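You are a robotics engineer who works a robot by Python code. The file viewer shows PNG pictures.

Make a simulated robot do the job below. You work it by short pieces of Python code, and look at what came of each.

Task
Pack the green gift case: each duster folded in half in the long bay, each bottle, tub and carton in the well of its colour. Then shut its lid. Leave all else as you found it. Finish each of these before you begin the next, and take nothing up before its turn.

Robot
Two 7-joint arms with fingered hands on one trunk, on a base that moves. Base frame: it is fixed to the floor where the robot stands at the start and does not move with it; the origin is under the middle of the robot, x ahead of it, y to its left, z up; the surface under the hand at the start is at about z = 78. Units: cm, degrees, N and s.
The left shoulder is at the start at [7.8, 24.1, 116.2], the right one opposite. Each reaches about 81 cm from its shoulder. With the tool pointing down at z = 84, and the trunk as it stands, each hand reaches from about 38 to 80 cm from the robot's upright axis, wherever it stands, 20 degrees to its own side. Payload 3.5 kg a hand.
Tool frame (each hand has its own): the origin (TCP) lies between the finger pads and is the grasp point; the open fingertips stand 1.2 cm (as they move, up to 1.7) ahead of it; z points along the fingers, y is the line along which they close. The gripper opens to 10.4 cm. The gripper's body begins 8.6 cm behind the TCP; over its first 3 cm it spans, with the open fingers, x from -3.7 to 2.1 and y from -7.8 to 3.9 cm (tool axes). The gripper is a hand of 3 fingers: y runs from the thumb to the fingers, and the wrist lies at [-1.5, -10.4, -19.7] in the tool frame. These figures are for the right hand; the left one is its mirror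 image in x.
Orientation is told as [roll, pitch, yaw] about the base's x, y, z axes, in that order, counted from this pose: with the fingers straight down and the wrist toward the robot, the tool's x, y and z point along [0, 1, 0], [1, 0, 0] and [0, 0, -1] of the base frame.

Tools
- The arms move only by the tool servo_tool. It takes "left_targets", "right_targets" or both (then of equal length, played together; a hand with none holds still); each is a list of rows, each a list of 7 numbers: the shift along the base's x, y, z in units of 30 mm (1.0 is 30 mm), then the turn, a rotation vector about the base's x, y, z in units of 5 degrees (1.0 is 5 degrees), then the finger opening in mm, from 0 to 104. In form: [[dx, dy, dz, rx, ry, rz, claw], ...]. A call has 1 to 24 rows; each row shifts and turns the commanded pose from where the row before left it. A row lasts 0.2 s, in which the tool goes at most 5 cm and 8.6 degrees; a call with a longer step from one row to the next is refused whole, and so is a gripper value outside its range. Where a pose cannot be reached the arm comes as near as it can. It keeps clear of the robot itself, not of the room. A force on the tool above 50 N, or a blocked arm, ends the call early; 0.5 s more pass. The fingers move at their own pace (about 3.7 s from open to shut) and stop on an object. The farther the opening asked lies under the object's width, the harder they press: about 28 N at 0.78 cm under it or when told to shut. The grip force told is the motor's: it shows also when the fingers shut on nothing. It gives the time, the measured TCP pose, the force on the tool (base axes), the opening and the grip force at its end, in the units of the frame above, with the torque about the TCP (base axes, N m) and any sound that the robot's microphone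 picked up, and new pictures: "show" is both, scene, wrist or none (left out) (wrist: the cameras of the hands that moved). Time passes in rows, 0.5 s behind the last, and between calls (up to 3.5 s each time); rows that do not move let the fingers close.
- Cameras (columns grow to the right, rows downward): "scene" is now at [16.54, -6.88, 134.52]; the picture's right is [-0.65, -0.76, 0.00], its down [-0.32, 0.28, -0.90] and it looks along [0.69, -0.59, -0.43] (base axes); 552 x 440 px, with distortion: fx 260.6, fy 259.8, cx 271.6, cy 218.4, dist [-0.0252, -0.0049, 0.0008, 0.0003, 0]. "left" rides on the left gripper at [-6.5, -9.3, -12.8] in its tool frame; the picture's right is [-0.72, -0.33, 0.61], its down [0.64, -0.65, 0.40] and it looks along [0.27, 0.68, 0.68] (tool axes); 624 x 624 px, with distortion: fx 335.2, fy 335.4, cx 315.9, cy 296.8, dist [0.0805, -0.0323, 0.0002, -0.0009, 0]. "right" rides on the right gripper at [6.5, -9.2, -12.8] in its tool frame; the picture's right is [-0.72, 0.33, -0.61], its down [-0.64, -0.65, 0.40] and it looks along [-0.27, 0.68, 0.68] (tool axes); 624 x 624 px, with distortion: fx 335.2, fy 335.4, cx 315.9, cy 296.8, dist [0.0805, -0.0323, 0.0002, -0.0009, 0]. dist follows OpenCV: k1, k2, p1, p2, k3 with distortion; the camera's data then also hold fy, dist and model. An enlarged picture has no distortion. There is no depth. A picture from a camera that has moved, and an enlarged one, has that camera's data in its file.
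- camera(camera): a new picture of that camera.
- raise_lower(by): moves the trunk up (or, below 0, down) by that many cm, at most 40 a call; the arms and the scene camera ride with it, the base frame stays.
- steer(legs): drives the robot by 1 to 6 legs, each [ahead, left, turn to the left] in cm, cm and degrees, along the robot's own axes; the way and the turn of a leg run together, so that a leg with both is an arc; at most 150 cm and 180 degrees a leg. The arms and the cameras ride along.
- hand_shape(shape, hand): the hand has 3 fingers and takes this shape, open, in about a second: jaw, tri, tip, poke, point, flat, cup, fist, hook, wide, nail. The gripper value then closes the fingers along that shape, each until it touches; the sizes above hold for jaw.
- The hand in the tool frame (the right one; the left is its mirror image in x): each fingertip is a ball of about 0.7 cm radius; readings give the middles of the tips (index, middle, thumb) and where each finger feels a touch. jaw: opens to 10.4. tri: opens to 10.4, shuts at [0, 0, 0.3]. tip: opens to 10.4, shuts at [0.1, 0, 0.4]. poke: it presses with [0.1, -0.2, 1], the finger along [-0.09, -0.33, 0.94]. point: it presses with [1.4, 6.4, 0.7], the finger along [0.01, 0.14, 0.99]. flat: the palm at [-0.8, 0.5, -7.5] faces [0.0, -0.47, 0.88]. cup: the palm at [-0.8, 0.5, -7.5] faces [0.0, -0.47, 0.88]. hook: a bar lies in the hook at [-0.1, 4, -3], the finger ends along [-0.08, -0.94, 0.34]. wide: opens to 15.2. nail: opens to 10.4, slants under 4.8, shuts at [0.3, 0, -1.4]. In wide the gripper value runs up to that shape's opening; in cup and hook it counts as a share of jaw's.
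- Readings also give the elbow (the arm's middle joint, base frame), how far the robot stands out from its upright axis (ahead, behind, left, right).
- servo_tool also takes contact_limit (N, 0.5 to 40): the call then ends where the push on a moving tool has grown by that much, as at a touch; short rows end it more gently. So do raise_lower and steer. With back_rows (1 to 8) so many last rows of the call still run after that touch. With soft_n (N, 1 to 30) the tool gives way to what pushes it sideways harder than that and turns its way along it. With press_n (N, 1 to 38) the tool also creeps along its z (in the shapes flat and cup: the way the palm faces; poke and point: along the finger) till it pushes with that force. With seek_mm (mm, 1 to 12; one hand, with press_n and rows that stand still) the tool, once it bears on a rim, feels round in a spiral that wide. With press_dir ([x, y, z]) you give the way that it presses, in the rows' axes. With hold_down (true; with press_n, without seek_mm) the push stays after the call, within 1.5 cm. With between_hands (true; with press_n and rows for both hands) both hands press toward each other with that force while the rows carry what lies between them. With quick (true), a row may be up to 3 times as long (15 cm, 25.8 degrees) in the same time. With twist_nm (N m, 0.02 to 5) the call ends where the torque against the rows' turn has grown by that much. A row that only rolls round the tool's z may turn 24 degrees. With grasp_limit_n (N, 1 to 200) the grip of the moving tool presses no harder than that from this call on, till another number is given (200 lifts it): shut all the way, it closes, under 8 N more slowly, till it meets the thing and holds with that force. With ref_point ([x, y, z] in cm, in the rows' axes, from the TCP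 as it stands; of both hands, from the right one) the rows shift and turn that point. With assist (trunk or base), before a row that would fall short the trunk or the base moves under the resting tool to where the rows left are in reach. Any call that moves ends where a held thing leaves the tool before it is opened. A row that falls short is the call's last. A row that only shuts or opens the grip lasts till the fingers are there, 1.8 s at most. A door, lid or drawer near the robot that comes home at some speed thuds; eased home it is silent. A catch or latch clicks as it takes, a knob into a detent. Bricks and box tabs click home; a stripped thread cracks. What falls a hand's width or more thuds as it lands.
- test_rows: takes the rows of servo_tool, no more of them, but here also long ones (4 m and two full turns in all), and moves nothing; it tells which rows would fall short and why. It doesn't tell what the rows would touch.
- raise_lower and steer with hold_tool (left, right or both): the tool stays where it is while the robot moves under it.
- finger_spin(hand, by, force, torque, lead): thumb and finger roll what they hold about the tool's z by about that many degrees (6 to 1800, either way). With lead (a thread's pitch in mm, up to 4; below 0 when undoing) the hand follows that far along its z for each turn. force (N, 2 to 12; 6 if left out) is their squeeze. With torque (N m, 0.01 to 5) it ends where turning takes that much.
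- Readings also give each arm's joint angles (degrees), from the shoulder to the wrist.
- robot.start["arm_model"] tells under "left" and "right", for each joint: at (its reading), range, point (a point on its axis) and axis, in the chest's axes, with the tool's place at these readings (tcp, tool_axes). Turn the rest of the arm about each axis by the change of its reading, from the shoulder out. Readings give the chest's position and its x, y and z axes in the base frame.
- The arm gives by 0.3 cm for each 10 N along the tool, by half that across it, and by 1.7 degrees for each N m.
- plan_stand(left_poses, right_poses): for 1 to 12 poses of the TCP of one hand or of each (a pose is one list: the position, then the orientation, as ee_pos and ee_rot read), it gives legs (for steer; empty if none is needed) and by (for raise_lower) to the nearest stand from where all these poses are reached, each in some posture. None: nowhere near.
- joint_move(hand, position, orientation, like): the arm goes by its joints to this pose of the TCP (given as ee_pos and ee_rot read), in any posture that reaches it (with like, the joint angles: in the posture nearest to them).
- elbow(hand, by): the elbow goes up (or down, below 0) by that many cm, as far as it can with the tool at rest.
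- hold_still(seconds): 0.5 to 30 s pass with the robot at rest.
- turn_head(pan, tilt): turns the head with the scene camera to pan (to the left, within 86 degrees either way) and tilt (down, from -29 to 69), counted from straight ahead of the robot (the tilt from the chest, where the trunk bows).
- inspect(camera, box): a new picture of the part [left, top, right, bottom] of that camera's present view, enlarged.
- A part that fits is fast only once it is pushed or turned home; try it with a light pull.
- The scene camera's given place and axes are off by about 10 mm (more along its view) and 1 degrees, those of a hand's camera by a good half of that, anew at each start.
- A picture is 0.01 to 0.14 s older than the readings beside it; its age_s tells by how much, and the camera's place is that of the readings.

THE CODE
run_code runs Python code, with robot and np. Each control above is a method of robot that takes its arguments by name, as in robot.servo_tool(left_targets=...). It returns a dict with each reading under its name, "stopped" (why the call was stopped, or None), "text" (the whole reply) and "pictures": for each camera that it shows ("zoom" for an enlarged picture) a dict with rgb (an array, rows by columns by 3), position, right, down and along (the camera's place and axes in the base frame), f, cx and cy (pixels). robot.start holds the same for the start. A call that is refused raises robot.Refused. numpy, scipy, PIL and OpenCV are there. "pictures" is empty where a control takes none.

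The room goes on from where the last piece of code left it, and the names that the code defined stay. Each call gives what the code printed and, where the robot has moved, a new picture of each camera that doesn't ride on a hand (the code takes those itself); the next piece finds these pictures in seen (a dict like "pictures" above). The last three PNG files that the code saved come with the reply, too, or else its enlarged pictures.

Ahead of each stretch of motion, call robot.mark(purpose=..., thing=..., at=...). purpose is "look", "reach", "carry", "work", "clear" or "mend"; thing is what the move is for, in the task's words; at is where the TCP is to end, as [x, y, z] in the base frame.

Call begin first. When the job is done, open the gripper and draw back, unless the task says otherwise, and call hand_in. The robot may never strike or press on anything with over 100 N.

Request:
begin()

```text
The code runs in /workdir/runs/start0.
clock: 0.0
left_ee_pos: [47.19, 1.99, 111.77]
left_ee_rot: [-0.1, 0.1, 0.0]
left_wrist_force: [0.0, 0.0, 0.0]
left_ft_torque: [0.0, 0.0, 0.0]
left_finger_gap: 10.37
left_finger_force: 0.0
left_shape: jaw
left_fingertips: [[-0.53, 5.78, 0.26], [1.17, 5.98, 0.35], [-0.04, -5.86, 0.19]]
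left_joint angles: [120.0, 18.8, -82.3, 108.3, 76.0, -97.0, 87.7]
left_elbow: [35.2, 31.1, 127.0]
right_ee_pos: [41.65, -39.49, 114.43]
right_ee_rot: [-0.1, -0.2, 0.0]
right_wrist_force: [0.0, 0.0, 0.0]
right_ft_torque: [0.0, 0.0, 0.0]
right_finger_gap: 10.37
right_finger_force: 0.0
right_shape: jaw
right_fingertips: [[0.58, 5.8, 0.34], [-1.12, 5.84, 0.38], [0.04, -5.92, 0.23]]
right_joint angles: [65.8, 77.3, -11.5, 120.3, -96.4, 103.1, -147.1]
right_elbow: [15.3, -53.4, 114.6]
trunk travel left (down, up): [-26.0, 49.4]
robot x, y, heading: [-0.07, 0.11, -0.0]
stands out: [55.0, 24.0, 37.0, 60.0]
chest position: [5.84, -0.0, 116.56]
chest axes: [[0.9868, 0.0, -0.162], [0.0, 1.0, 0.0], [0.162, 0.0, 0.9868]]
head pan, tilt: [-40.6, 25.3]
at 0 s; pictures: scene
```

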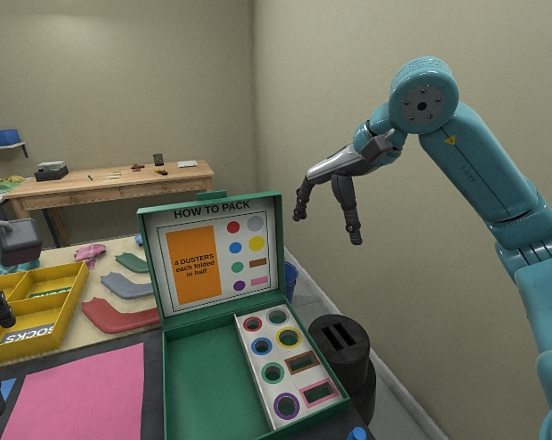

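```python
import numpy as np, cv2, json
from PIL import Image
print(robot.start.keys())
print(robot.start['arm_model'])
def save(p,name):
    Image.fromarray(np.asarray(p['rgb']).astype(np.uint8)).save(name)
r=robot.inspect(camera='scene',box=[125,180,305,330]); save(r['pictures']['zoom'],'a.png')
r=robot.camera(camera='left'); L0=r['pictures']['left']; save(L0,'b.png')
r=robot.camera(camera='right'); R0=r['pictures']['right']; save(R0,'c.png')
print({k:v for k,v in R0.items() if k!='rgb'})
print({k:v for k,v in robot.start['pictures']['scene'].items() if k!='rgb'})
```

```text
dict_keys(['stopped', 'text', 'clock', 'left_ee_pos', 'left_ee_rot', 'left_wrist_force', 'left_ft_torque', 'left_finger_gap', 'left_finger_force', 'left_shape', 'left_fingertips', 'left_joint angles', 'left_elbow', 'right_ee_pos', 'right_ee_rot', 'right_wrist_force', 'right_ft_torque', 'right_finger_gap', 'right_finger_force', 'right_shape', 'right_fingertips', 'right_joint angles', 'right_elbow', 'trunk travel left (down, up)', 'robot x, y, heading', 'stands out', 'chest position', 'chest axes', 'head pan, tilt', 'pictures', 'arm_model'])
{'left': {'at': [119.98, 18.82, -82.25, 108.35, 76.05, -96.95, 87.7], 'range': [[-66.0, 170.0], [-23.0, 147.0], [-147.0, 147.0], [2.0, 144.0], [-164.0, 164.0], [-115.0, 115.0], [-172.0, 172.0]], 'point': [[2.0, 17.35, 0.0], [2.0, 24.05, 0.0], [9.42, 26.97, 4.28], [27.33, 31.08, 15.06], [29.23, 22.28, 17.61], [28.11, 3.51, 19.76], [32.08, 3.5, 15.96]], 'axis': [[0.0, -1.0, 0.0], [-0.4997, 0.0, 0.8662], [-0.8199, -0.3225, -0.473], [0.5328, -0.1276, -0.8366], [0.0593, 0.9918, -0.1135], [-0.6908, -0.0414, -0.7219], [-0.7225, 0.0003, 0.6914]], 'slides': [False, False, False, False, False, False, False], 'tcp': [41.59, 1.99, 1.98], 'tool_axes': [[-0.0007, 1.0, -0.0011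], [0.987, 0.0008, 0.1609], [0.1609, -0.001, -0.987]]}, 'right': {'at': [65.82, 77.34, -11.48, 120.25, -96.38, 103.1, -147.13], 'range': [[-66.0, 170.0], [-23.0, 147.0], [-147.0, 147.0], [2.0, 144.0], [-164.0, 164.0], [-115.0, 115.0], [-172.0, 172.0]], 'point': [[2.0, -17.35, 0.0], [2.0, -24.05, 0.0], [3.81, -32.88, -0.81], [9.69, -53.35, -0.37], [14.58, -51.0, 7.26], [22.14, -40.98, 21.43], [26.13, -40.98, 17.65]], 'axis': [[0.0, -1.0, 0.0], [-0.4097, 0.0, -0.9122], [0.2, -0.9757, -0.0898], [-0.7907, -0.2148, 0.5733], [0.3991, 0.5292, 0.7488], [-0.3734, 0.8396, -0.3944], [0.7252, -0.0009, -0.6886]], 'slides': [False, False, False, False, False, False, False], 'tcp': [35.69, -39.49, 3.7], 'tool_axes': [[0.0004, 1.0, -0.0009], [0.9863, -0.0002, 0.1647], [0.1647, -0.001, -0.9863]]}}
{'position': array([ 32.37, -33.03, 127.27]), 'right': array([ 0.3268, -0.7178,  0.6147]), 'down': array([-0.6524, -0.642 , -0.4027]), 'along': array([ 0.6837, -0.2696, -0.6782]), 'f': 335.2, 'cx': 315.9, 'cy': 296.8, 'fy': 335.4, 'dist': array([ 0.0805, -0.0323,  0.0002, -0.0009,  0.    ]), 'model': 'radial', 'age_s': 0.04}
{'position': array([ 16.54,  -6.88, 134.52]), 'right': array([-0.6511, -0.759 ,  0.    ]), 'down': array([-0.3249,  0.2787, -0.9038]), 'along': array([ 0.6859, -0.5885, -0.428 ]), 'f': 260.6, 'cx': 271.6, 'cy': 218.4, 'fy': 259.8, 'dist': array([-0.0252, -0.0049,  0.0008,  0.0003,  0.    ]), 'model': 'radial', 'age_s': 0.026}
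at 0 s; pictures: a.png, b.png, c.png
```

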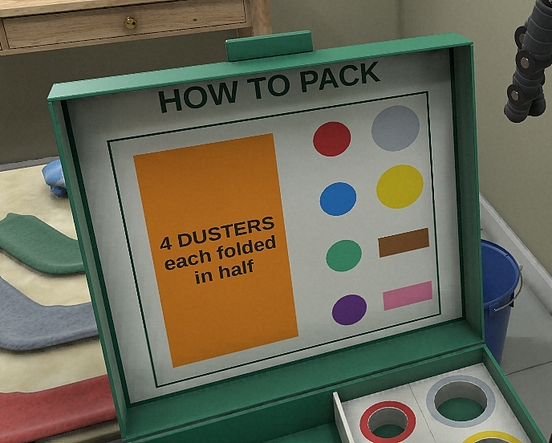

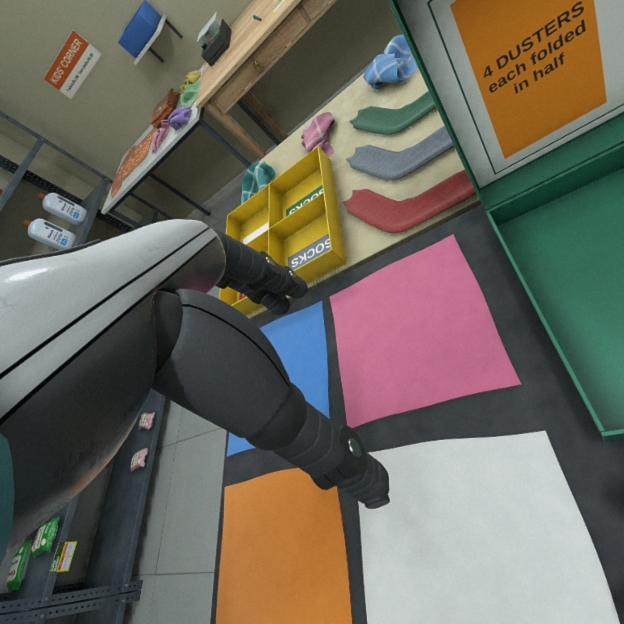

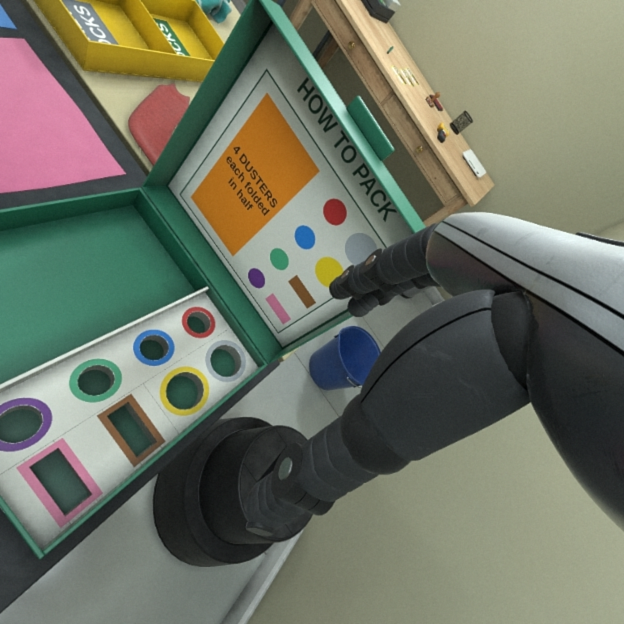

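```python
robot.mark(purpose='look',thing='table with dusters and case',at=[41.65,-39.49,114.43])
r=robot.turn_head(pan=-22,tilt=55); S1=r['pictures']['scene']; print(r['text'])
im=Image.fromarray(S1['rgb']).resize((1104,880),Image.LANCZOS); im.save('a.png')
```

```text
clock: 1.4
left_ee_pos: [47.19, 1.99, 111.77]
left_ee_rot: [-0.1, 0.1, 0.0]
left_wrist_force: [-0.1, 0.0, 0.0]
left_ft_torque: [0.01, -0.02, 0.0]
left_finger_gap: 10.37
left_finger_force: 0.0
left_shape: jaw
left_fingertips: [[-0.53, 5.78, 0.26], [1.17, 5.98, 0.35], [-0.04, -5.86, 0.19]]
left_joint angles: [120.0, 18.8, -82.3, 108.3, 76.0, -97.0, 87.7]
left_elbow: [35.2, 31.1, 127.0]
right_ee_pos: [41.65, -39.49, 114.43]
right_ee_rot: [-0.1, -0.2, 0.0]
right_wrist_force: [-0.1, 0.0, -0.1]
right_ft_torque: [0.0, -0.01, 0.01]
right_finger_gap: 10.37
right_finger_force: 0.1
right_shape: jaw
right_fingertips: [[0.58, 5.8, 0.34], [-1.12, 5.84, 0.38], [0.04, -5.92, 0.23]]
right_joint angles: [65.8, 77.3, -11.5, 120.3, -96.4, 103.1, -147.1]
right_elbow: [15.3, -53.4, 114.6]
trunk travel left (down, up): [-26.0, 49.4]
robot x, y, heading: [-0.07, 0.11, -0.0]
stands out: [55.0, 24.0, 37.0, 60.0]
chest position: [5.84, -0.0, 116.56]
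chest axes: [[0.9868, 0.0, -0.162], [0.0, 1.0, 0.0], [0.162, 0.0, 0.9868]]
head pan, tilt: [-22.1, 54.9]
at 1 s; pictures: scene, a.png
```

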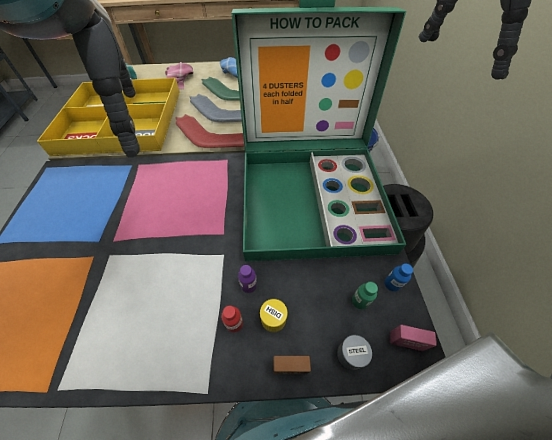

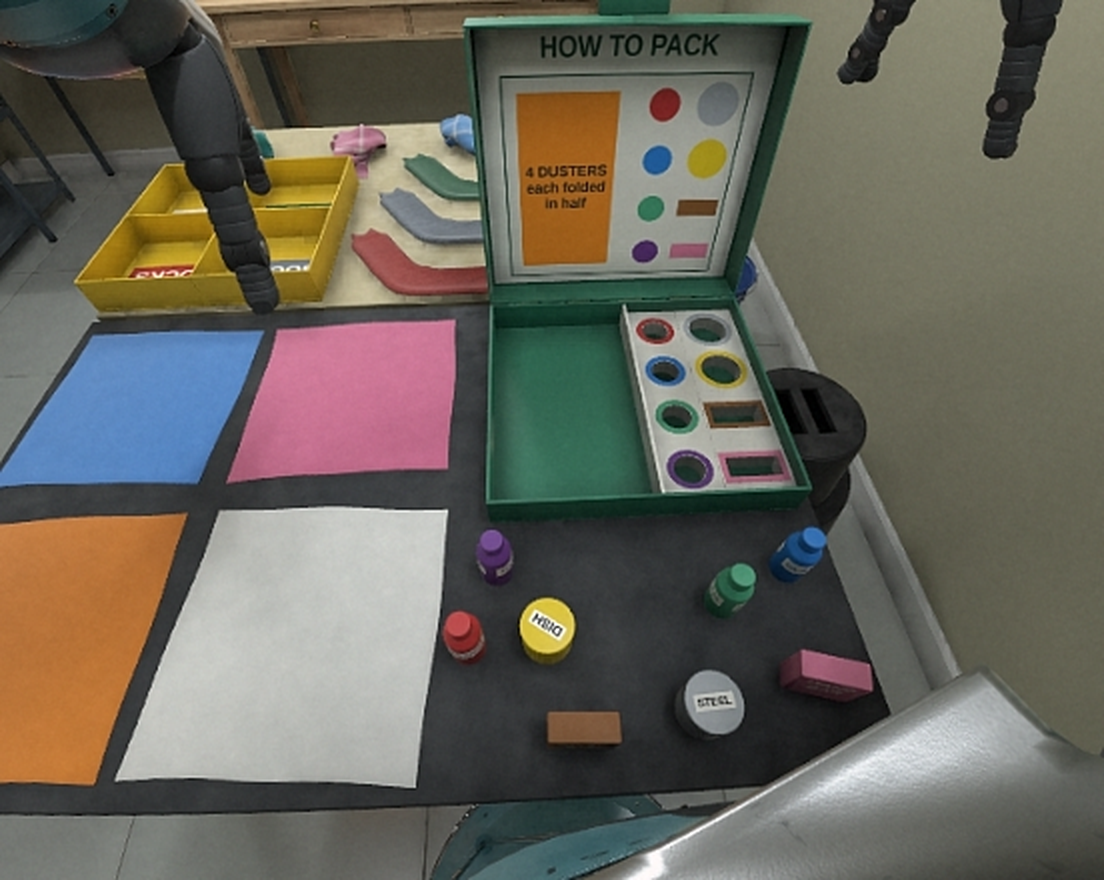

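```python
def Kof(p):
    return np.array([[p['f'],0,p['cx']],[0,p.get('fy',p['f']),p['cy']],[0,0,1.]]), np.asarray(p.get('dist',np.zeros(5)),float)
def Rof(p): return np.array([p['right'],p['down'],p['along']],float)
def ray(p,uv):
    K,d=Kof(p); n=cv2.undistortPoints(np.array([[uv]],float),K,d)[0,0]
    v=Rof(p).T@np.array([n[0],n[1],1.]); return v/np.linalg.norm(v)
def atz(p,uv,z):
    v=ray(p,uv); o=np.array(p['position'],float); return o+v*(z-o[2])/v[2]
def proj(p,P):
    P=np.atleast_2d(np.array(P,float)); K,d=Kof(p); Q=(P-np.array(p['position']))@Rof(p).T
    x=Q[:,0]/Q[:,2]; y=Q[:,1]/Q[:,2]; r2=x*x+y*y; k=1+d[0]*r2+d[1]*r2*r2
    xd=x*k+2*d[2]*x*y+d[3]*(r2+2*x*x); yd=y*k+d[2]*(r2+2*y*y)+2*d[3]*x*y
    uv=np.stack([K[0,0]*xd+K[0,2],K[1,1]*yd+K[1,2]],1)
    uv[(Q[:,2]<=0)|(r2>2.6)]=-1e4
    return uv
def tri(obs):
    A=np.zeros((3,3));b=np.zeros(3)
    for p,uv in obs:
        v=ray(p,uv);M=np.eye(3)-np.outer(v,v);A+=M;b+=M@np.array(p['position'])
    X=np.linalg.solve(A,b)
    res=[np.linalg.norm(np.cross(X-np.array(p['position']),ray(p,uv))) for p,uv in obs]
    return X,np.round(res,2)
def ortho(p,z,x0,x1,y0,y1,s=10,name=None,grid=5):
    xs=np.arange(x1,x0,-1/s); ys=np.arange(y1,y0,-1/s)
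    X,Y=np.meshgrid(xs,ys,indexing='ij')
    uv=proj(p,np.stack([X.ravel(),Y.ravel(),np.full(X.size,z)],1)).reshape(*X.shape,2).astype(np.float32)
    im=cv2.remap(np.ascontiguousarray(p['rgb']),uv[...,0],uv[...,1],cv2.INTER_CUBIC)
    if grid:
        im=im.copy()
        for x in range(int(np.ceil(x0/grid))*grid,int(x1)+1,grid):
            r_=int(round((x1-x)*s)); cv2.line(im,(0,r_),(8,r_),(255,255,0),1); cv2.putText(im,str(x),(10,r_+4),0,0.35,(255,255,0),1)
            for y in range(int(np.ceil(y0/grid))*grid,int(y1)+1,grid):
                c=int(round((y1-y)*s)); cv2.circle(im,(c,r_),1,(255,255,0),-1)
        for y in range(int(np.ceil(y0/grid))*grid,int(y1)+1,grid):
            c=int(round((y1-y)*s)); cv2.putText(im,str(y),(c-8,12),0,0.35,(255,255,0),1)
    if name: Image.fromarray(im).save(name)
    return im
S0=robot.start['pictures']['scene']
ortho(S1,78,10,95,-65,55,9,'a.png'); ortho(L0,78,10,95,-65,55,9,'b.png'); ortho(R0,78,10,95,-65,55,9,'c.png')
print(S1['position'],S1['along'])
```

```text
[ 16.01  -3.04 129.59] [ 0.5327 -0.216  -0.8183]
at 1 s; pictures: a.png, b.png, c.png
```

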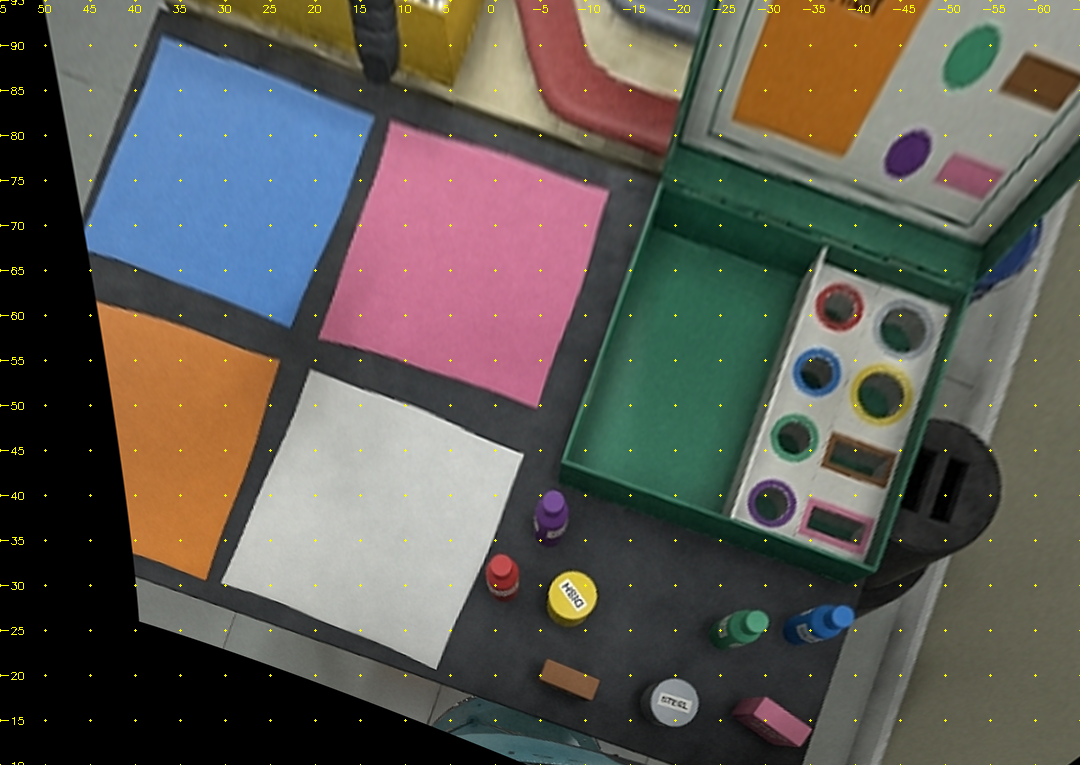

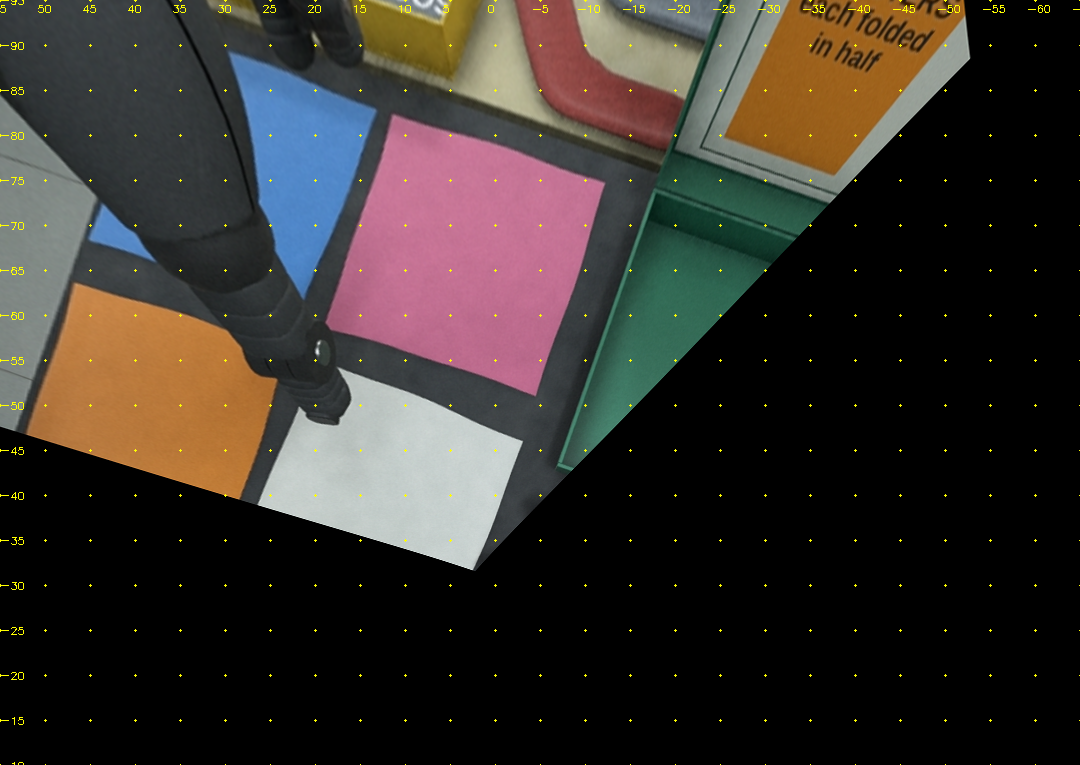

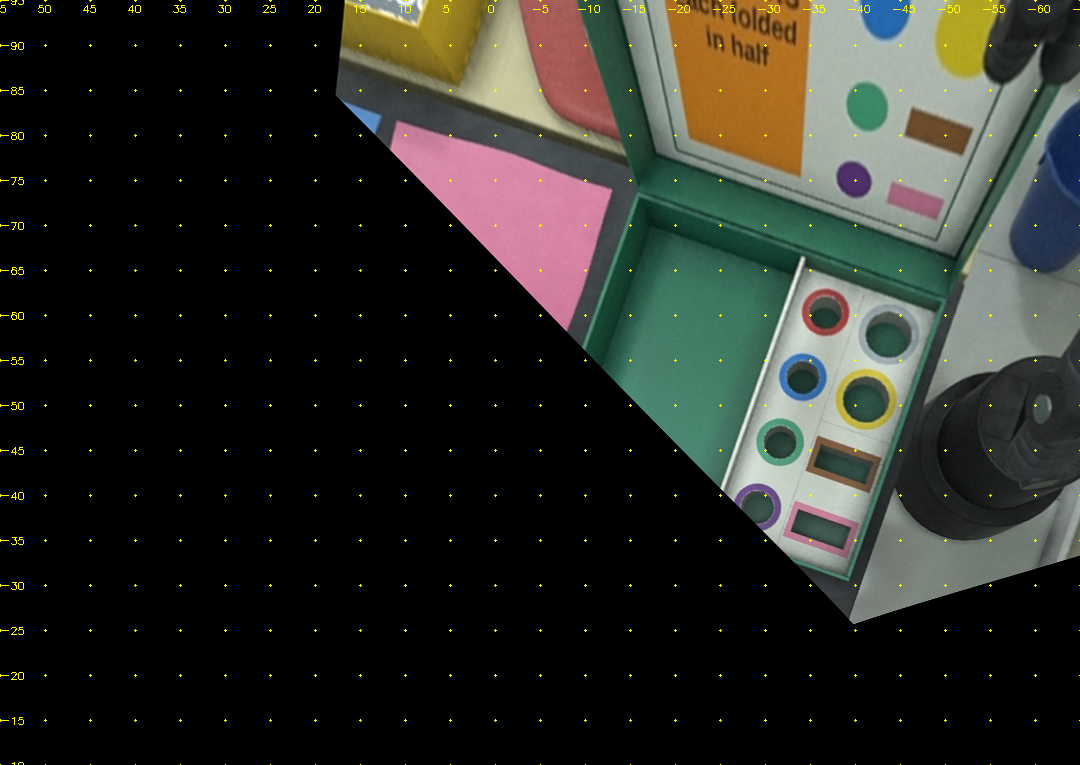

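```python
Z={}
for n,b in dict(a=[232,130,412,274],b=[210,250,330,385],c=[325,250,450,385]).items():
    r=robot.inspect(camera='scene',box=b); Z[n]=r['pictures']['zoom']; 
    im=Image.fromarray(Z[n]['rgb']); im.resize((im.width*2,im.height*2),Image.LANCZOS).save(n+'.png'); print({k:v for k,v in Z[n].items() if k!='rgb'},Z[n]['rgb'].shape)
```

```text
{'position': array([ 16.01,  -3.04, 129.59]), 'right': array([-0.3757, -0.9267,  0.    ]), 'down': array([-0.7583,  0.3074, -0.5748]), 'along': array([ 0.5327, -0.216 , -0.8183]), 'f': 790.4, 'cx': 121.0, 'cy': 272.3, 'age_s': 0.015} (443, 552, 3)
{'position': array([ 16.01,  -3.04, 129.59]), 'right': array([-0.3757, -0.9267,  0.    ]), 'down': array([-0.7583,  0.3074, -0.5748]), 'along': array([ 0.5327, -0.216 , -0.8183]), 'f': 840.4, 'cx': 281.3, 'cy': -102.5, 'age_s': 0.015} (443, 552, 3)
{'position': array([ 16.01,  -3.04, 129.59]), 'right': array([-0.3757, -0.9267,  0.    ]), 'down': array([-0.7583,  0.3074, -0.5748]), 'along': array([ 0.5327, -0.216 , -0.8183]), 'f': 826.4, 'cx': -99.0, 'cy': -100.7, 'age_s': 0.015} (443, 552, 3)
at 1 s; pictures: a.png, b.png, c.png
```

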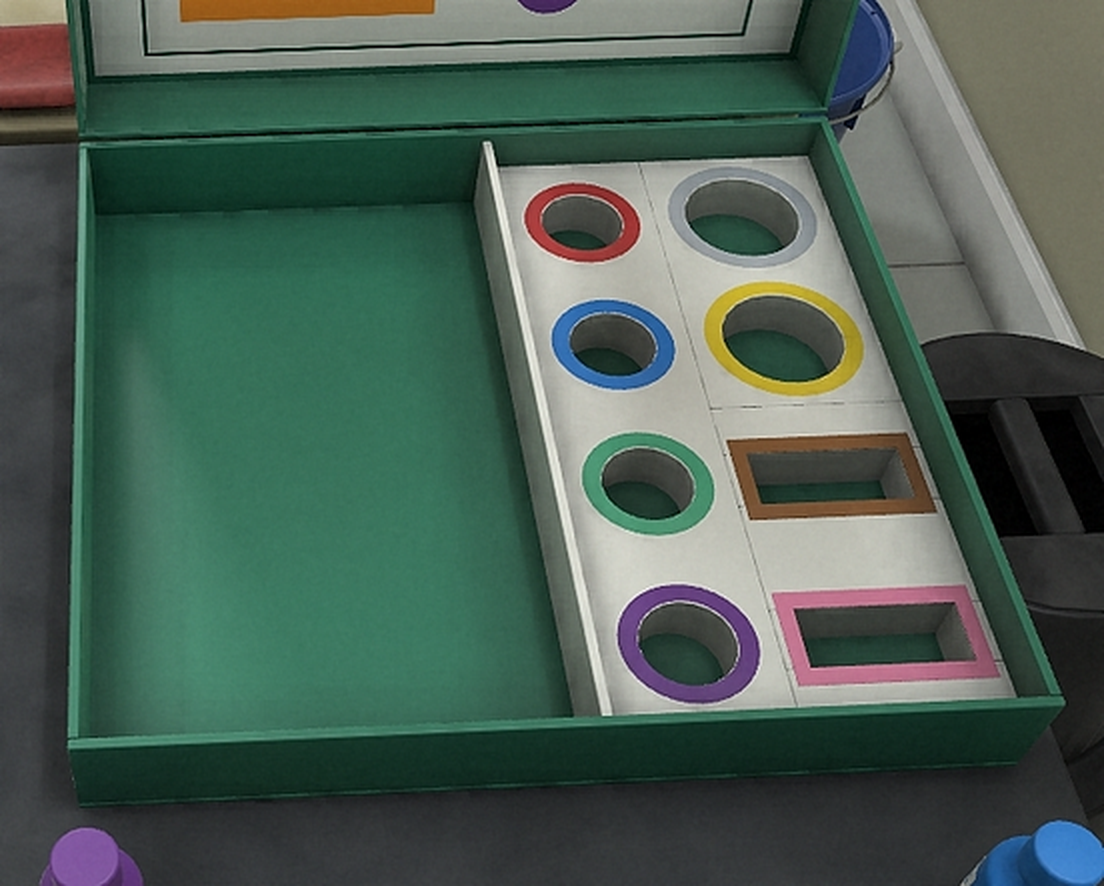

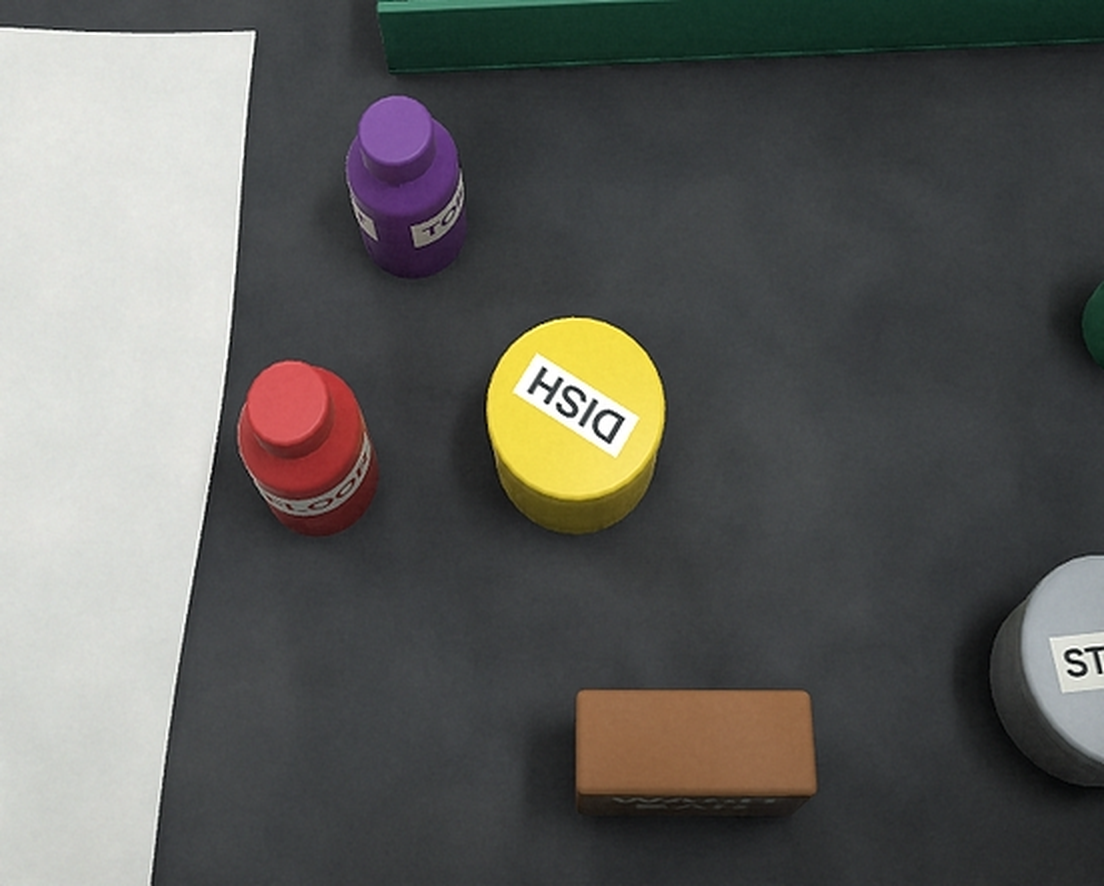

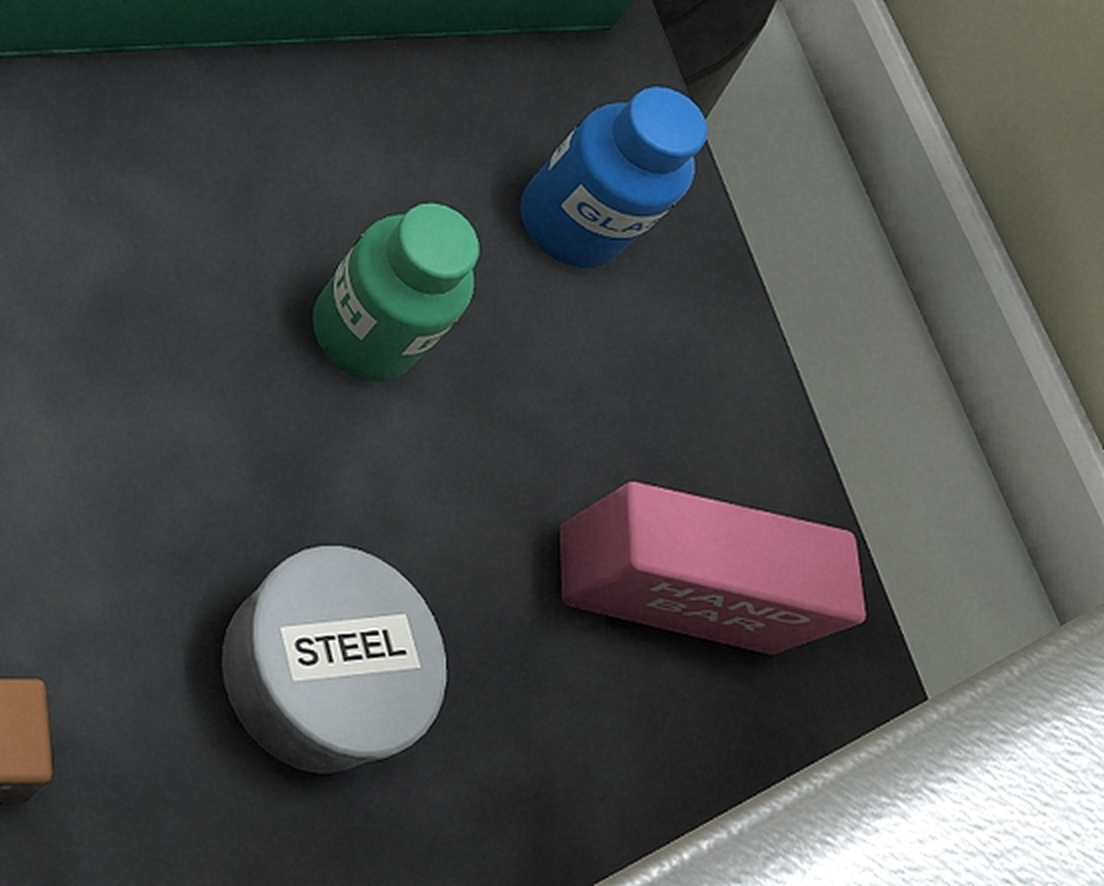

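```python
A=Z['a']
def h2(uv): return ((uv[0]-0.5)/2,(uv[1]-0.5)/2)
def height(p,bot,top,z0=78):
    B=atz(p,bot,z0); v=ray(p,top); o=np.array(p['position'])
    t=np.dot(B[:2]-o[:2],v[:2])/np.dot(v[:2],v[:2]); return B,o+t*v
print('FL',height(A,h2((80,807)),h2((68,741))))
print('FR',height(A,h2((1018,765)),h2((1064,703))))
print('BL in',height(A,h2((97,214)),h2((90,148)),78.3))
# triangulate wells between scene zoom and right cam
wa=dict(red=(582,222),blue=(613,344),green=(648,483),purple=(688,643),grey=(743,217),yellow=(784,338))
wr=dict(red=(198,322),blue=(154,347),green=(96,380),purple=(18,424),grey=(225,360),yellow=(184,391))
for k in wa: print(k,tri([(A,h2(wa[k])),(R0,wr[k])]))
print('FRtop',tri([(A,h2((1064,703))),(R0,(42,559))]))
print('BLtop',tri([(A,h2((80,143))),(R0,(142,187))]))
print('lid TL',tri([(S1,(232.5,10)),(R0,(262,0))]))
print('tab',tri([(S0,(198,193)),(R0,(357,96))]),tri([(S0,(226,191)),(R0,(396,152))]))
for n,pts in dict(pink=[(277,330),(456,320),(448,468),(227,482)],white=[(218,510),(448,509),(416,787),(115,780)],blue=[(91,336),(265,331),(198,483),(0,487)],orange=[(187,513),(95,785)]).items():
    print(n,[np.round(atz(S1,h2(q),78.2)[:2],1).tolist() for q in pts])
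print('L0 pink',[np.round(atz(L0,q,78.2)[:2],1).tolist() for q in [(329,297),(454,234),(521,384),(349,428)]])
for a,b in zip([(277,330),(456,320),(448,468),(227,482)],[(329,297),(454,234),(521,384),(349,428)]): print(tri([(S1,h2(a)),(L0,b)]))
```

```text
FL (array([41.17947406, -6.98240772, 78.        ]), array([41.17630219, -7.00255239, 82.97149214]))
FR (array([ 29.96093585, -39.09975128,  78.        ]), array([ 30.13482881, -39.03150717,  82.327447  ]))
BL in (array([ 69.37238958, -17.37737068,  78.3       ]), array([ 69.37630567, -17.36277941,  82.23339174]))
red (array([ 58.68808837, -36.50304622,  80.49270294]), array([0.13, 0.13]))
blue (array([ 51.92787237, -34.18506453,  80.39388899]), array([0.18, 0.18]))
green (array([ 45.04550366, -31.81323251,  80.34266538]), array([0.19, 0.19]))
purple (array([ 38.12521708, -29.39906167,  80.31489471]), array([0.21, 0.21]))
grey (array([ 56.15708834, -43.06112686,  80.75060484]), array([0.22, 0.22]))
yellow (array([ 49.33368408, -40.78225486,  80.65629527]), array([0.17, 0.17]))
FRtop (array([ 30.43012693, -39.0492505 ,  82.11163881]), array([0.27, 0.27]))
BLtop (array([ 70.83047744, -17.24683645,  81.54447767]), array([0.13, 0.13]))
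lid TL (array([ 75.2991913 , -19.06611011, 112.17124632]), array([0.44, 0.44]))
tab (array([ 73.72000583, -32.27756197, 113.23486893]), array([0.21, 0.21])) (array([ 72.59687695, -39.42814449, 112.70059733]), array([0.49, 0.49]))
pink [[81.1, 11.6], [73.3, -12.7], [49.6, -4.7], [57.3, 19.4]]
white [[53.9, 20.6], [44.5, -3.2], [20.6, 6.5], [30.2, 30.3]]
blue [[90.6, 37.0], [81.6, 13.2], [58.5, 22.6], [66.8, 45.0]]
orange [[54.8, 23.9], [30.4, 31.9]]
L0 pink [[82.0, 11.4], [74.4, -12.2], [51.0, -4.4], [58.5, 18.6]]
(array([84.54627104, 12.32510018, 75.49773356]), array([0., 0.]))
(array([ 76.79657098, -13.00402209,  75.08724422]), array([0.27, 0.27]))
(array([51.92813934, -4.62782633, 74.65301494]), array([0.19, 0.19]))
(array([60.33025014, 20.87025793, 74.26861167]), array([0.28, 0.28]))
at 1 s; pictures: none, as the robot has not moved
```

```python
from scipy.spatial.transform import Rotation as Rt
from scipy.optimize import least_squares
TH=np.radians(-19.0); U=np.array([np.cos(TH),np.sin(TH),0]); V=np.array([-np.sin(TH),np.cos(TH),0]); W=np.array([0,0,1.])
RT=np.stack([U,V,W],1)
def B(u,v,z): return RT@np.array([u,v,z],float)
def T(P): return RT.T@np.array(P,float)
R00=np.array([[0,1,0],[1,0,0],[0,0,-1.]]).T
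def rot2R(rpy): return Rt.from_euler('xyz',rpy,degrees=True).as_matrix()@R00
def R2rot(R): return Rt.from_matrix(R@R00.T).as_euler('xyz',degrees=True)
def Rtab(yaw,lean=0,side=0):
    # yaw relative to table; lean>0: wrist leans toward -u ; side: about u
    return RT@Rt.from_euler('x',side,degrees=True).as_matrix()@Rt.from_euler('y',-lean,degrees=True).as_matrix()@Rt.from_euler('z',yaw,degrees=True).as_matrix()@R00
def pose(u,v,z,yaw,lean=0): return list(map(float,B(u,v,z)))+list(map(float,R2rot(Rtab(yaw,lean))))
AM=robot.start['arm_model']
def fk(h,q,full=False):
    m=AM[h]; R=np.eye(3); t=np.zeros(3); pts=[]
    for i in range(7):
        p=np.array(m['point'][i]); a=np.array(m['axis'][i]); a=a/np.linalg.norm(a)
        pts.append(R@p+t)
        Ri=Rt.from_rotvec(a*np.radians(q[i]-m['at'][i])).as_matrix()
        t=t+R@(p-Ri@p); R=R@Ri
    P=R@np.array(m['tcp'])+t; RR=R@np.array(m['tool_axes']).T
    return (P,RR,np.array(pts)) if full else (P,RR)
def ik(h,P,R,chestP,chestR,q0,w=0.002):
    Pc=chestR.T@(P-chestP); Rc=chestR.T@R; rg=np.array(AM[h]['range'])
    def f(q):
        p,r=fk(h,q); return np.r_[p-Pc,20*Rt.from_matrix(r@Rc.T).as_rotvec(),w*(q-q0)]
    s=least_squares(f,np.clip(q0,rg[:,0]+1.1,rg[:,1]-1.1),bounds=(rg[:,0]+1,rg[:,1]-1))
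    return s.x,np.linalg.norm(s.fun[:6])
for name,(uc,vc) in dict(pink=(61,24.6),blue=(61,52),white=(31,25),bay=(57,-8)).items():
  for lean in (0,20):
    for far in ('L','R'):
        s=1 if far=='L' else -1
        try:
            r=robot.plan_stand(left_poses=[pose(uc+s*7.5,vc,78.7,-90,lean)],right_poses=[pose(uc-s*7.5,vc,78.7,90,lean)])
            print(name,lean,far,r['text'].replace('\n',' | '))
        except Exception as e: print(name,far,e)
```

```text
pink 0 L legs: [[15.0, 15.0, 0.0], [0.0, 0.0, -30.0]] | by: 0.0
pink 0 R legs: [[15.0, 15.0, 0.0]] | by: 0.0
pink 20 L legs: [[15.0, 15.0, 0.0], [0.0, 0.0, -30.0]] | by: 0.0
pink 20 R legs: [[15.0, 15.0, 0.0]] | by: 0.0
blue 0 L legs: [[67.5, 67.5, 0.0], [0.0, 0.0, -60.0]] | by: 0.0
blue 0 R legs: [[75.0, 60.0, 0.0], [0.0, 0.0, 60.0]] | by: 0.0
blue 20 L legs: [[67.5, 67.5, 0.0], [0.0, 0.0, -60.0]] | by: 0.0
blue 20 R legs: [[15.0, 45.0, 0.0]] | by: -10.0
white 0 L legs: [] | by: 0.0
white 0 R legs: [] | by: 0.0
white 20 L legs: [[-7.5, 0.0, 0.0]] | by: 0.0
white 20 R legs: [] | by: 0.0
bay 0 L legs: [[15.0, -60.0, 0.0], [0.0, 0.0, 15.0]] | by: -10.0
bay 0 R legs: [] | by: -20.0
bay 20 L legs: [[7.5, 0.0, 0.0], [0.0, 0.0, -30.0]] | by: 0.0
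bay 20 R legs: [] | by: -20.0
at 1 s; pictures: scene
```

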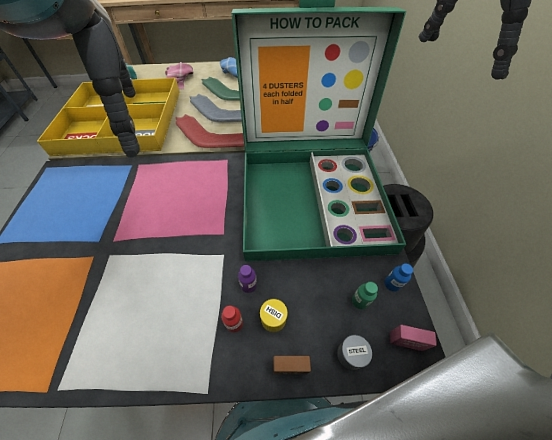

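```python
import time
def rodr(a,t):
    K=np.array([[0,-a[2],a[1]],[a[2],0,-a[0]],[-a[1],a[0],0]]); return np.eye(3)+np.sin(t)*K+(1-np.cos(t))*K@K
AX={h:np.array([np.array(a)/np.linalg.norm(a) for a in AM[h]['axis']]) for h in AM}
PT={h:np.array(AM[h]['point']) for h in AM}
def fkJ(h,q):
    m=AM[h]; R=np.eye(3); t=np.zeros(3); pts=[];axs=[]
    for i in range(7):
        p=PT[h][i]; a=AX[h][i]; pts.append(R@p+t); axs.append(R@a)
        Ri=rodr(a,np.radians(q[i]-m['at'][i])); t=t+R@(p-Ri@p); R=R@Ri
    P=R@np.array(m['tcp'])+t; RR=R@np.array(m['tool_axes']).T
    pts=np.array(pts);axs=np.array(axs)
    J=np.vstack([np.cross(axs,P-pts).T,20*axs.T])*np.pi/180
    return P,RR,pts,J
def ik(h,P,R,chestP,chestR,q0,it=60):
    Pc=chestR.T@(P-chestP); Rc=chestR.T@R; rg=np.array(AM[h]['range']); q=np.array(q0,float)
    for k in range(it):
        p,r,pts,J=fkJ(h,q); e=np.r_[Pc-p,20*Rt.from_matrix(Rc@r.T).as_rotvec()]
        if np.linalg.norm(e)<0.03: break
        Wt=np.ones(7)
        for _ in range(3):
            Jw=J*Wt; dq=Wt*(Jw.T@np.linalg.solve(Jw@Jw.T+0.002*np.eye(6),e))
            bad=((q>=rg[:,1]-2.01)&(dq>0))|((q<=rg[:,0]+2.01)&(dq<0))
            if not bad.any(): break
            Wt[bad]=0
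        dq*=min(1,15/max(1e-6,np.abs(dq).max())); q=np.clip(q+dq,rg[:,0]+2,rg[:,1]-2)
    return q,np.linalg.norm(e),(chestR@pts.T).T+chestP
CP0=np.array(robot.start['chest position']); CR0=np.array(robot.start['chest axes']).T
def chest_at(u,v,psi,dz=0,cp=None,cr=None):
    cp=CP0 if cp is None else cp; cr=CR0 if cr is None else cr
    Rz=Rt.from_euler('z',psi-19,degrees=True).as_matrix(); return B(u,v,dz)+Rz@cp,Rz@cr
qL0=np.array(AM['left']['at']); qR0=np.array(AM['right']['at'])
def ev(stand,uc,vc,z,far,lean=0,d=7,yl=-90,yr=90,verbose=True):
    cp,cr=chest_at(*stand); s=1 if far=='L' else -1; out=[]
    for h,q0,uu,yaw in (('left',qL0,uc+s*d,yl),('right',qR0,uc-s*d,yr)):
        q,e,pts=ik(h,B(uu,vc,z),Rtab(yaw,lean),cp,cr,q0); out.append((np.round(q).astype(int).tolist(),round(e,1),np.round(T(pts[3])).tolist()))
    return out
for st in [(0,10,0),(5,10,0),(5,10,-15),(5,10,15),(5,10,0,-10),(5,10,-15,-10)]:
    for far in 'LR':
        print(st,far)
        for n,(uc,vc) in dict(pink=(61,24.6),white=(31,25),bay=(57,-8)).items():
            print('   ',n,ev(st,uc,vc,79,far))
```

```text
(0, 10, 0) L
    pink [([81, 11, -80, 21, 115, -65, -92], np.float64(4.1), [37.0, 33.0, 108.0]), ([107, -15, -145, 69, -83, -1, -170], np.float64(6.6), [37.0, -8.0, 115.0])]
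    white [([88, 55, -112, 115, 96, -34, -42], np.float64(0.0), [27.0, 57.0, 111.0]), ([51, 3, -87, 110, -143, 68, -170], np.float64(0.0), [28.0, -13.0, 94.0])]
    bay [([79, -21, -76, 4, 102, -47, -75], np.float64(8.6), [34.0, 23.0, 106.0]), ([110, 38, -145, 105, -125, 2, -170], np.float64(6.5), [33.0, -31.0, 119.0])]
(0, 10, 0) R
    pink [([80, 35, -91, 70, 115, -54, -69], np.float64(0.0), [33.0, 49.0, 107.0]), ([84, -18, -145, 13, -162, -40, -100], np.float64(9.4), [36.0, -5.0, 110.0])]
    white [([80, 66, -118, 141, 53, -33, -9], np.float64(0.0), [21.0, 61.0, 110.0]), ([104, -10, -131, 87, -90, 12, -170], np.float64(0.2), [37.0, -7.0, 117.0])]
    bay [([79, -15, -94, 38, 103, -47, -47], np.float64(0.0), [34.0, 23.0, 106.0]), ([81, 9, -145, 5, -162, -74, -113], np.float64(4.6), [36.0, -17.0, 105.0])]
(5, 10, 0) L
    pink [([81, 6, -81, 11, 118, -72, -96], np.float64(0.7), [42.0, 35.0, 107.0]), ([104, -11, -137, 76, -90, 6, -170], np.float64(4.2), [42.0, -7.0, 117.0])]
    white [([89, 58, -117, 125, 82, -30, -29], np.float64(0.0), [30.0, 58.0, 112.0]), ([45, 2, -90, 116, -151, 73, -166], np.float64(0.0), [30.0, -12.0, 92.0])]
    bay [([79, -21, -90, 18, 111, -46, -65], np.float64(4.1), [38.0, 21.0, 107.0]), ([111, 42, -145, 112, -127, 6, -170], np.float64(5.3), [36.0, -33.0, 119.0])]
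(5, 10, 0) R
    pink [([82, 42, -97, 87, 111, -47, -61], np.float64(0.0), [36.0, 52.0, 109.0]), ([94, -14, -145, 37, -162, -29, -97], np.float64(6.8), [40.0, -4.0, 108.0])]
    white [([74, 69, -119, 142, 50, -30, -12], np.float64(2.0), [24.0, 61.0, 109.0]), ([75, 3, -100, 97, -121, 46, -170], np.float64(0.0), [40.0, -13.0, 104.0])]
    bay [([83, -8, -103, 61, 97, -39, -27], np.float64(0.0), [41.0, 27.0, 107.0]), ([95, 22, -145, 47, -162, -53, -121], np.float64(4.8), [41.0, -24.0, 112.0])]
(5, 10, -15) L
    pink [([78, 45, -88, 57, 123, -59, -80], np.float64(0.0), [45.0, 44.0, 108.0]), ([96, -21, -127, 68, -102, 12, -170], np.float64(7.1), [36.0, -10.0, 113.0])]
    white [([81, 83, -115, 135, 71, -27, -25], np.float64(0.0), [32.0, 58.0, 113.0]), ([54, -9, -99, 106, -140, 65, -170], np.float64(0.0), [28.0, -13.0, 95.0])]
    bay [([80, -2, -86, 29, 108, -51, -58], np.float64(0.0), [45.0, 20.0, 106.0]), ([107, 17, -145, 86, -162, -25, -128], np.float64(4.2), [33.0, -30.0, 118.0])]
(5, 10, -15) R
    pink [([83, 67, -104, 102, 111, -38, -59], np.float64(0.0), [39.0, 53.0, 112.0]), ([94, -21, -133, 53, -102, 1, -170], np.float64(13.7), [35.0, -9.0, 109.0])]
    white [([59, 88, -121, 142, 31, -12, -5], np.float64(3.8), [28.0, 60.0, 113.0]), ([96, -21, -123, 85, -99, 21, -170], np.float64(1.0), [36.0, -10.0, 113.0])]
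    bay [([89, 14, -110, 84, 82, -30, -2], np.float64(0.0), [48.0, 28.0, 110.0]), ([92, 1, -145, 33, -162, -55, -118], np.float64(5.8), [35.0, -22.0, 110.0])]
(5, 10, 15) L
    pink [([80, -6, -80, 19, 110, -64, -91], np.float64(5.2), [35.0, 33.0, 108.0]), ([107, 8, -139, 87, -90, 6, -170], np.float64(1.8), [48.0, -6.0, 118.0])]
    white [([88, 37, -111, 111, 96, -36, -42], np.float64(0.0), [26.0, 57.0, 110.0]), ([40, 12, -85, 125, -160, 78, -157], np.float64(0.0), [35.0, -11.0, 91.0])]
    bay [([78, -21, -99, 40, 105, -32, -54], np.float64(10.3), [33.0, 29.0, 104.0]), ([109, 69, -145, 123, -136, 16, -170], np.float64(5.6), [38.0, -35.0, 116.0])]
(5, 10, 15) R
    pink [([80, 16, -92, 64, 112, -58, -70], np.float64(0.0), [32.0, 48.0, 106.0]), ([95, 2, -145, 39, -162, -35, -97], np.float64(3.6), [48.0, -3.0, 111.0])]
    white [([82, 50, -119, 139, 56, -37, -11], np.float64(0.0), [20.0, 61.0, 109.0]), ([56, 20, -79, 112, -136, 62, -170], np.float64(0.0), [42.0, -13.0, 96.0])]
    bay [([71, -21, -90, 53, 84, -45, -39], np.float64(3.1), [33.0, 28.0, 103.0]), ([108, 56, -145, 99, -130, 0, -170], np.float64(8.3), [43.0, -30.0, 117.0])]
(5, 10, 0, -10) L
    pink [([89, 17, -80, 34, 115, -77, -79], np.float64(0.0), [42.0, 40.0, 101.0]), ([111, -2, -121, 86, -91, 20, -170], np.float64(4.6), [42.0, -10.0, 112.0])]
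    white [([90, 66, -97, 135, 92, -48, -27], np.float64(0.0), [28.0, 60.0, 103.0]), ([62, -4, -87, 124, -137, 82, -152], np.float64(0.0), [37.0, -9.0, 88.0])]
    bay [([90, -21, -90, 20, 115, -55, -59], np.float64(2.6), [40.0, 21.0, 102.0]), ([128, 45, -145, 125, -116, 16, -170], np.float64(7.0), [34.0, -34.0, 115.0])]
(5, 10, 0, -10) R
    pink [([88, 47, -88, 95, 109, -58, -50], np.float64(0.0), [35.0, 54.0, 102.0]), ([114, -10, -139, 66, -83, 4, -170], np.float64(10.6), [43.0, -10.0, 109.0])]
    white [([76, 73, -94, 142, 98, -47, -37], np.float64(6.5), [23.0, 62.0, 101.0]), ([78, 4, -85, 105, -116, 62, -170], np.float64(0.0), [41.0, -13.0, 95.0])]
    bay [([90, -5, -93, 71, 93, -49, -18], np.float64(0.0), [42.0, 29.0, 101.0]), ([122, 35, -145, 102, -116, 3, -170], np.float64(10.3), [37.0, -30.0, 114.0])]
(5, 10, -15, -10) L
    pink [([87, 51, -84, 68, 118, -67, -68], np.float64(0.0), [44.0, 47.0, 102.0]), ([106, -16, -115, 76, -100, 22, -170], np.float64(8.2), [35.0, -10.0, 112.0])]
    white [([85, 91, -97, 142, 96, -44, -34], np.float64(1.3), [29.0, 60.0, 105.0]), ([64, -14, -90, 115, -130, 76, -162], np.float64(0.0), [32.0, -11.0, 90.0])]
    bay [([89, 6, -84, 48, 102, -57, -41], np.float64(0.0), [48.0, 24.0, 101.0]), ([127, 20, -145, 113, -112, 0, -170], np.float64(7.5), [30.0, -30.0, 118.0])]
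(5, 10, -15, -10) R
    pink [([89, 73, -92, 111, 110, -52, -48], np.float64(0.0), [37.0, 55.0, 104.0]), ([108, -21, -131, 60, -91, 4, -170], np.float64(13.2), [36.0, -10.0, 105.0])]
    white [([67, 103, -106, 142, 124, -34, -81], np.float64(9.1), [23.0, 61.0, 108.0]), ([109, -17, -112, 93, -90, 28, -170], np.float64(1.1), [36.0, -11.0, 110.0])]
    bay [([93, 18, -96, 93, 83, -45, 1], np.float64(0.0), [49.0, 30.0, 103.0]), ([104, 3, -145, 40, -162, -61, -111], np.float64(5.6), [36.0, -23.0, 106.0])]
at 1 s; pictures: none, as the robot has not moved
```

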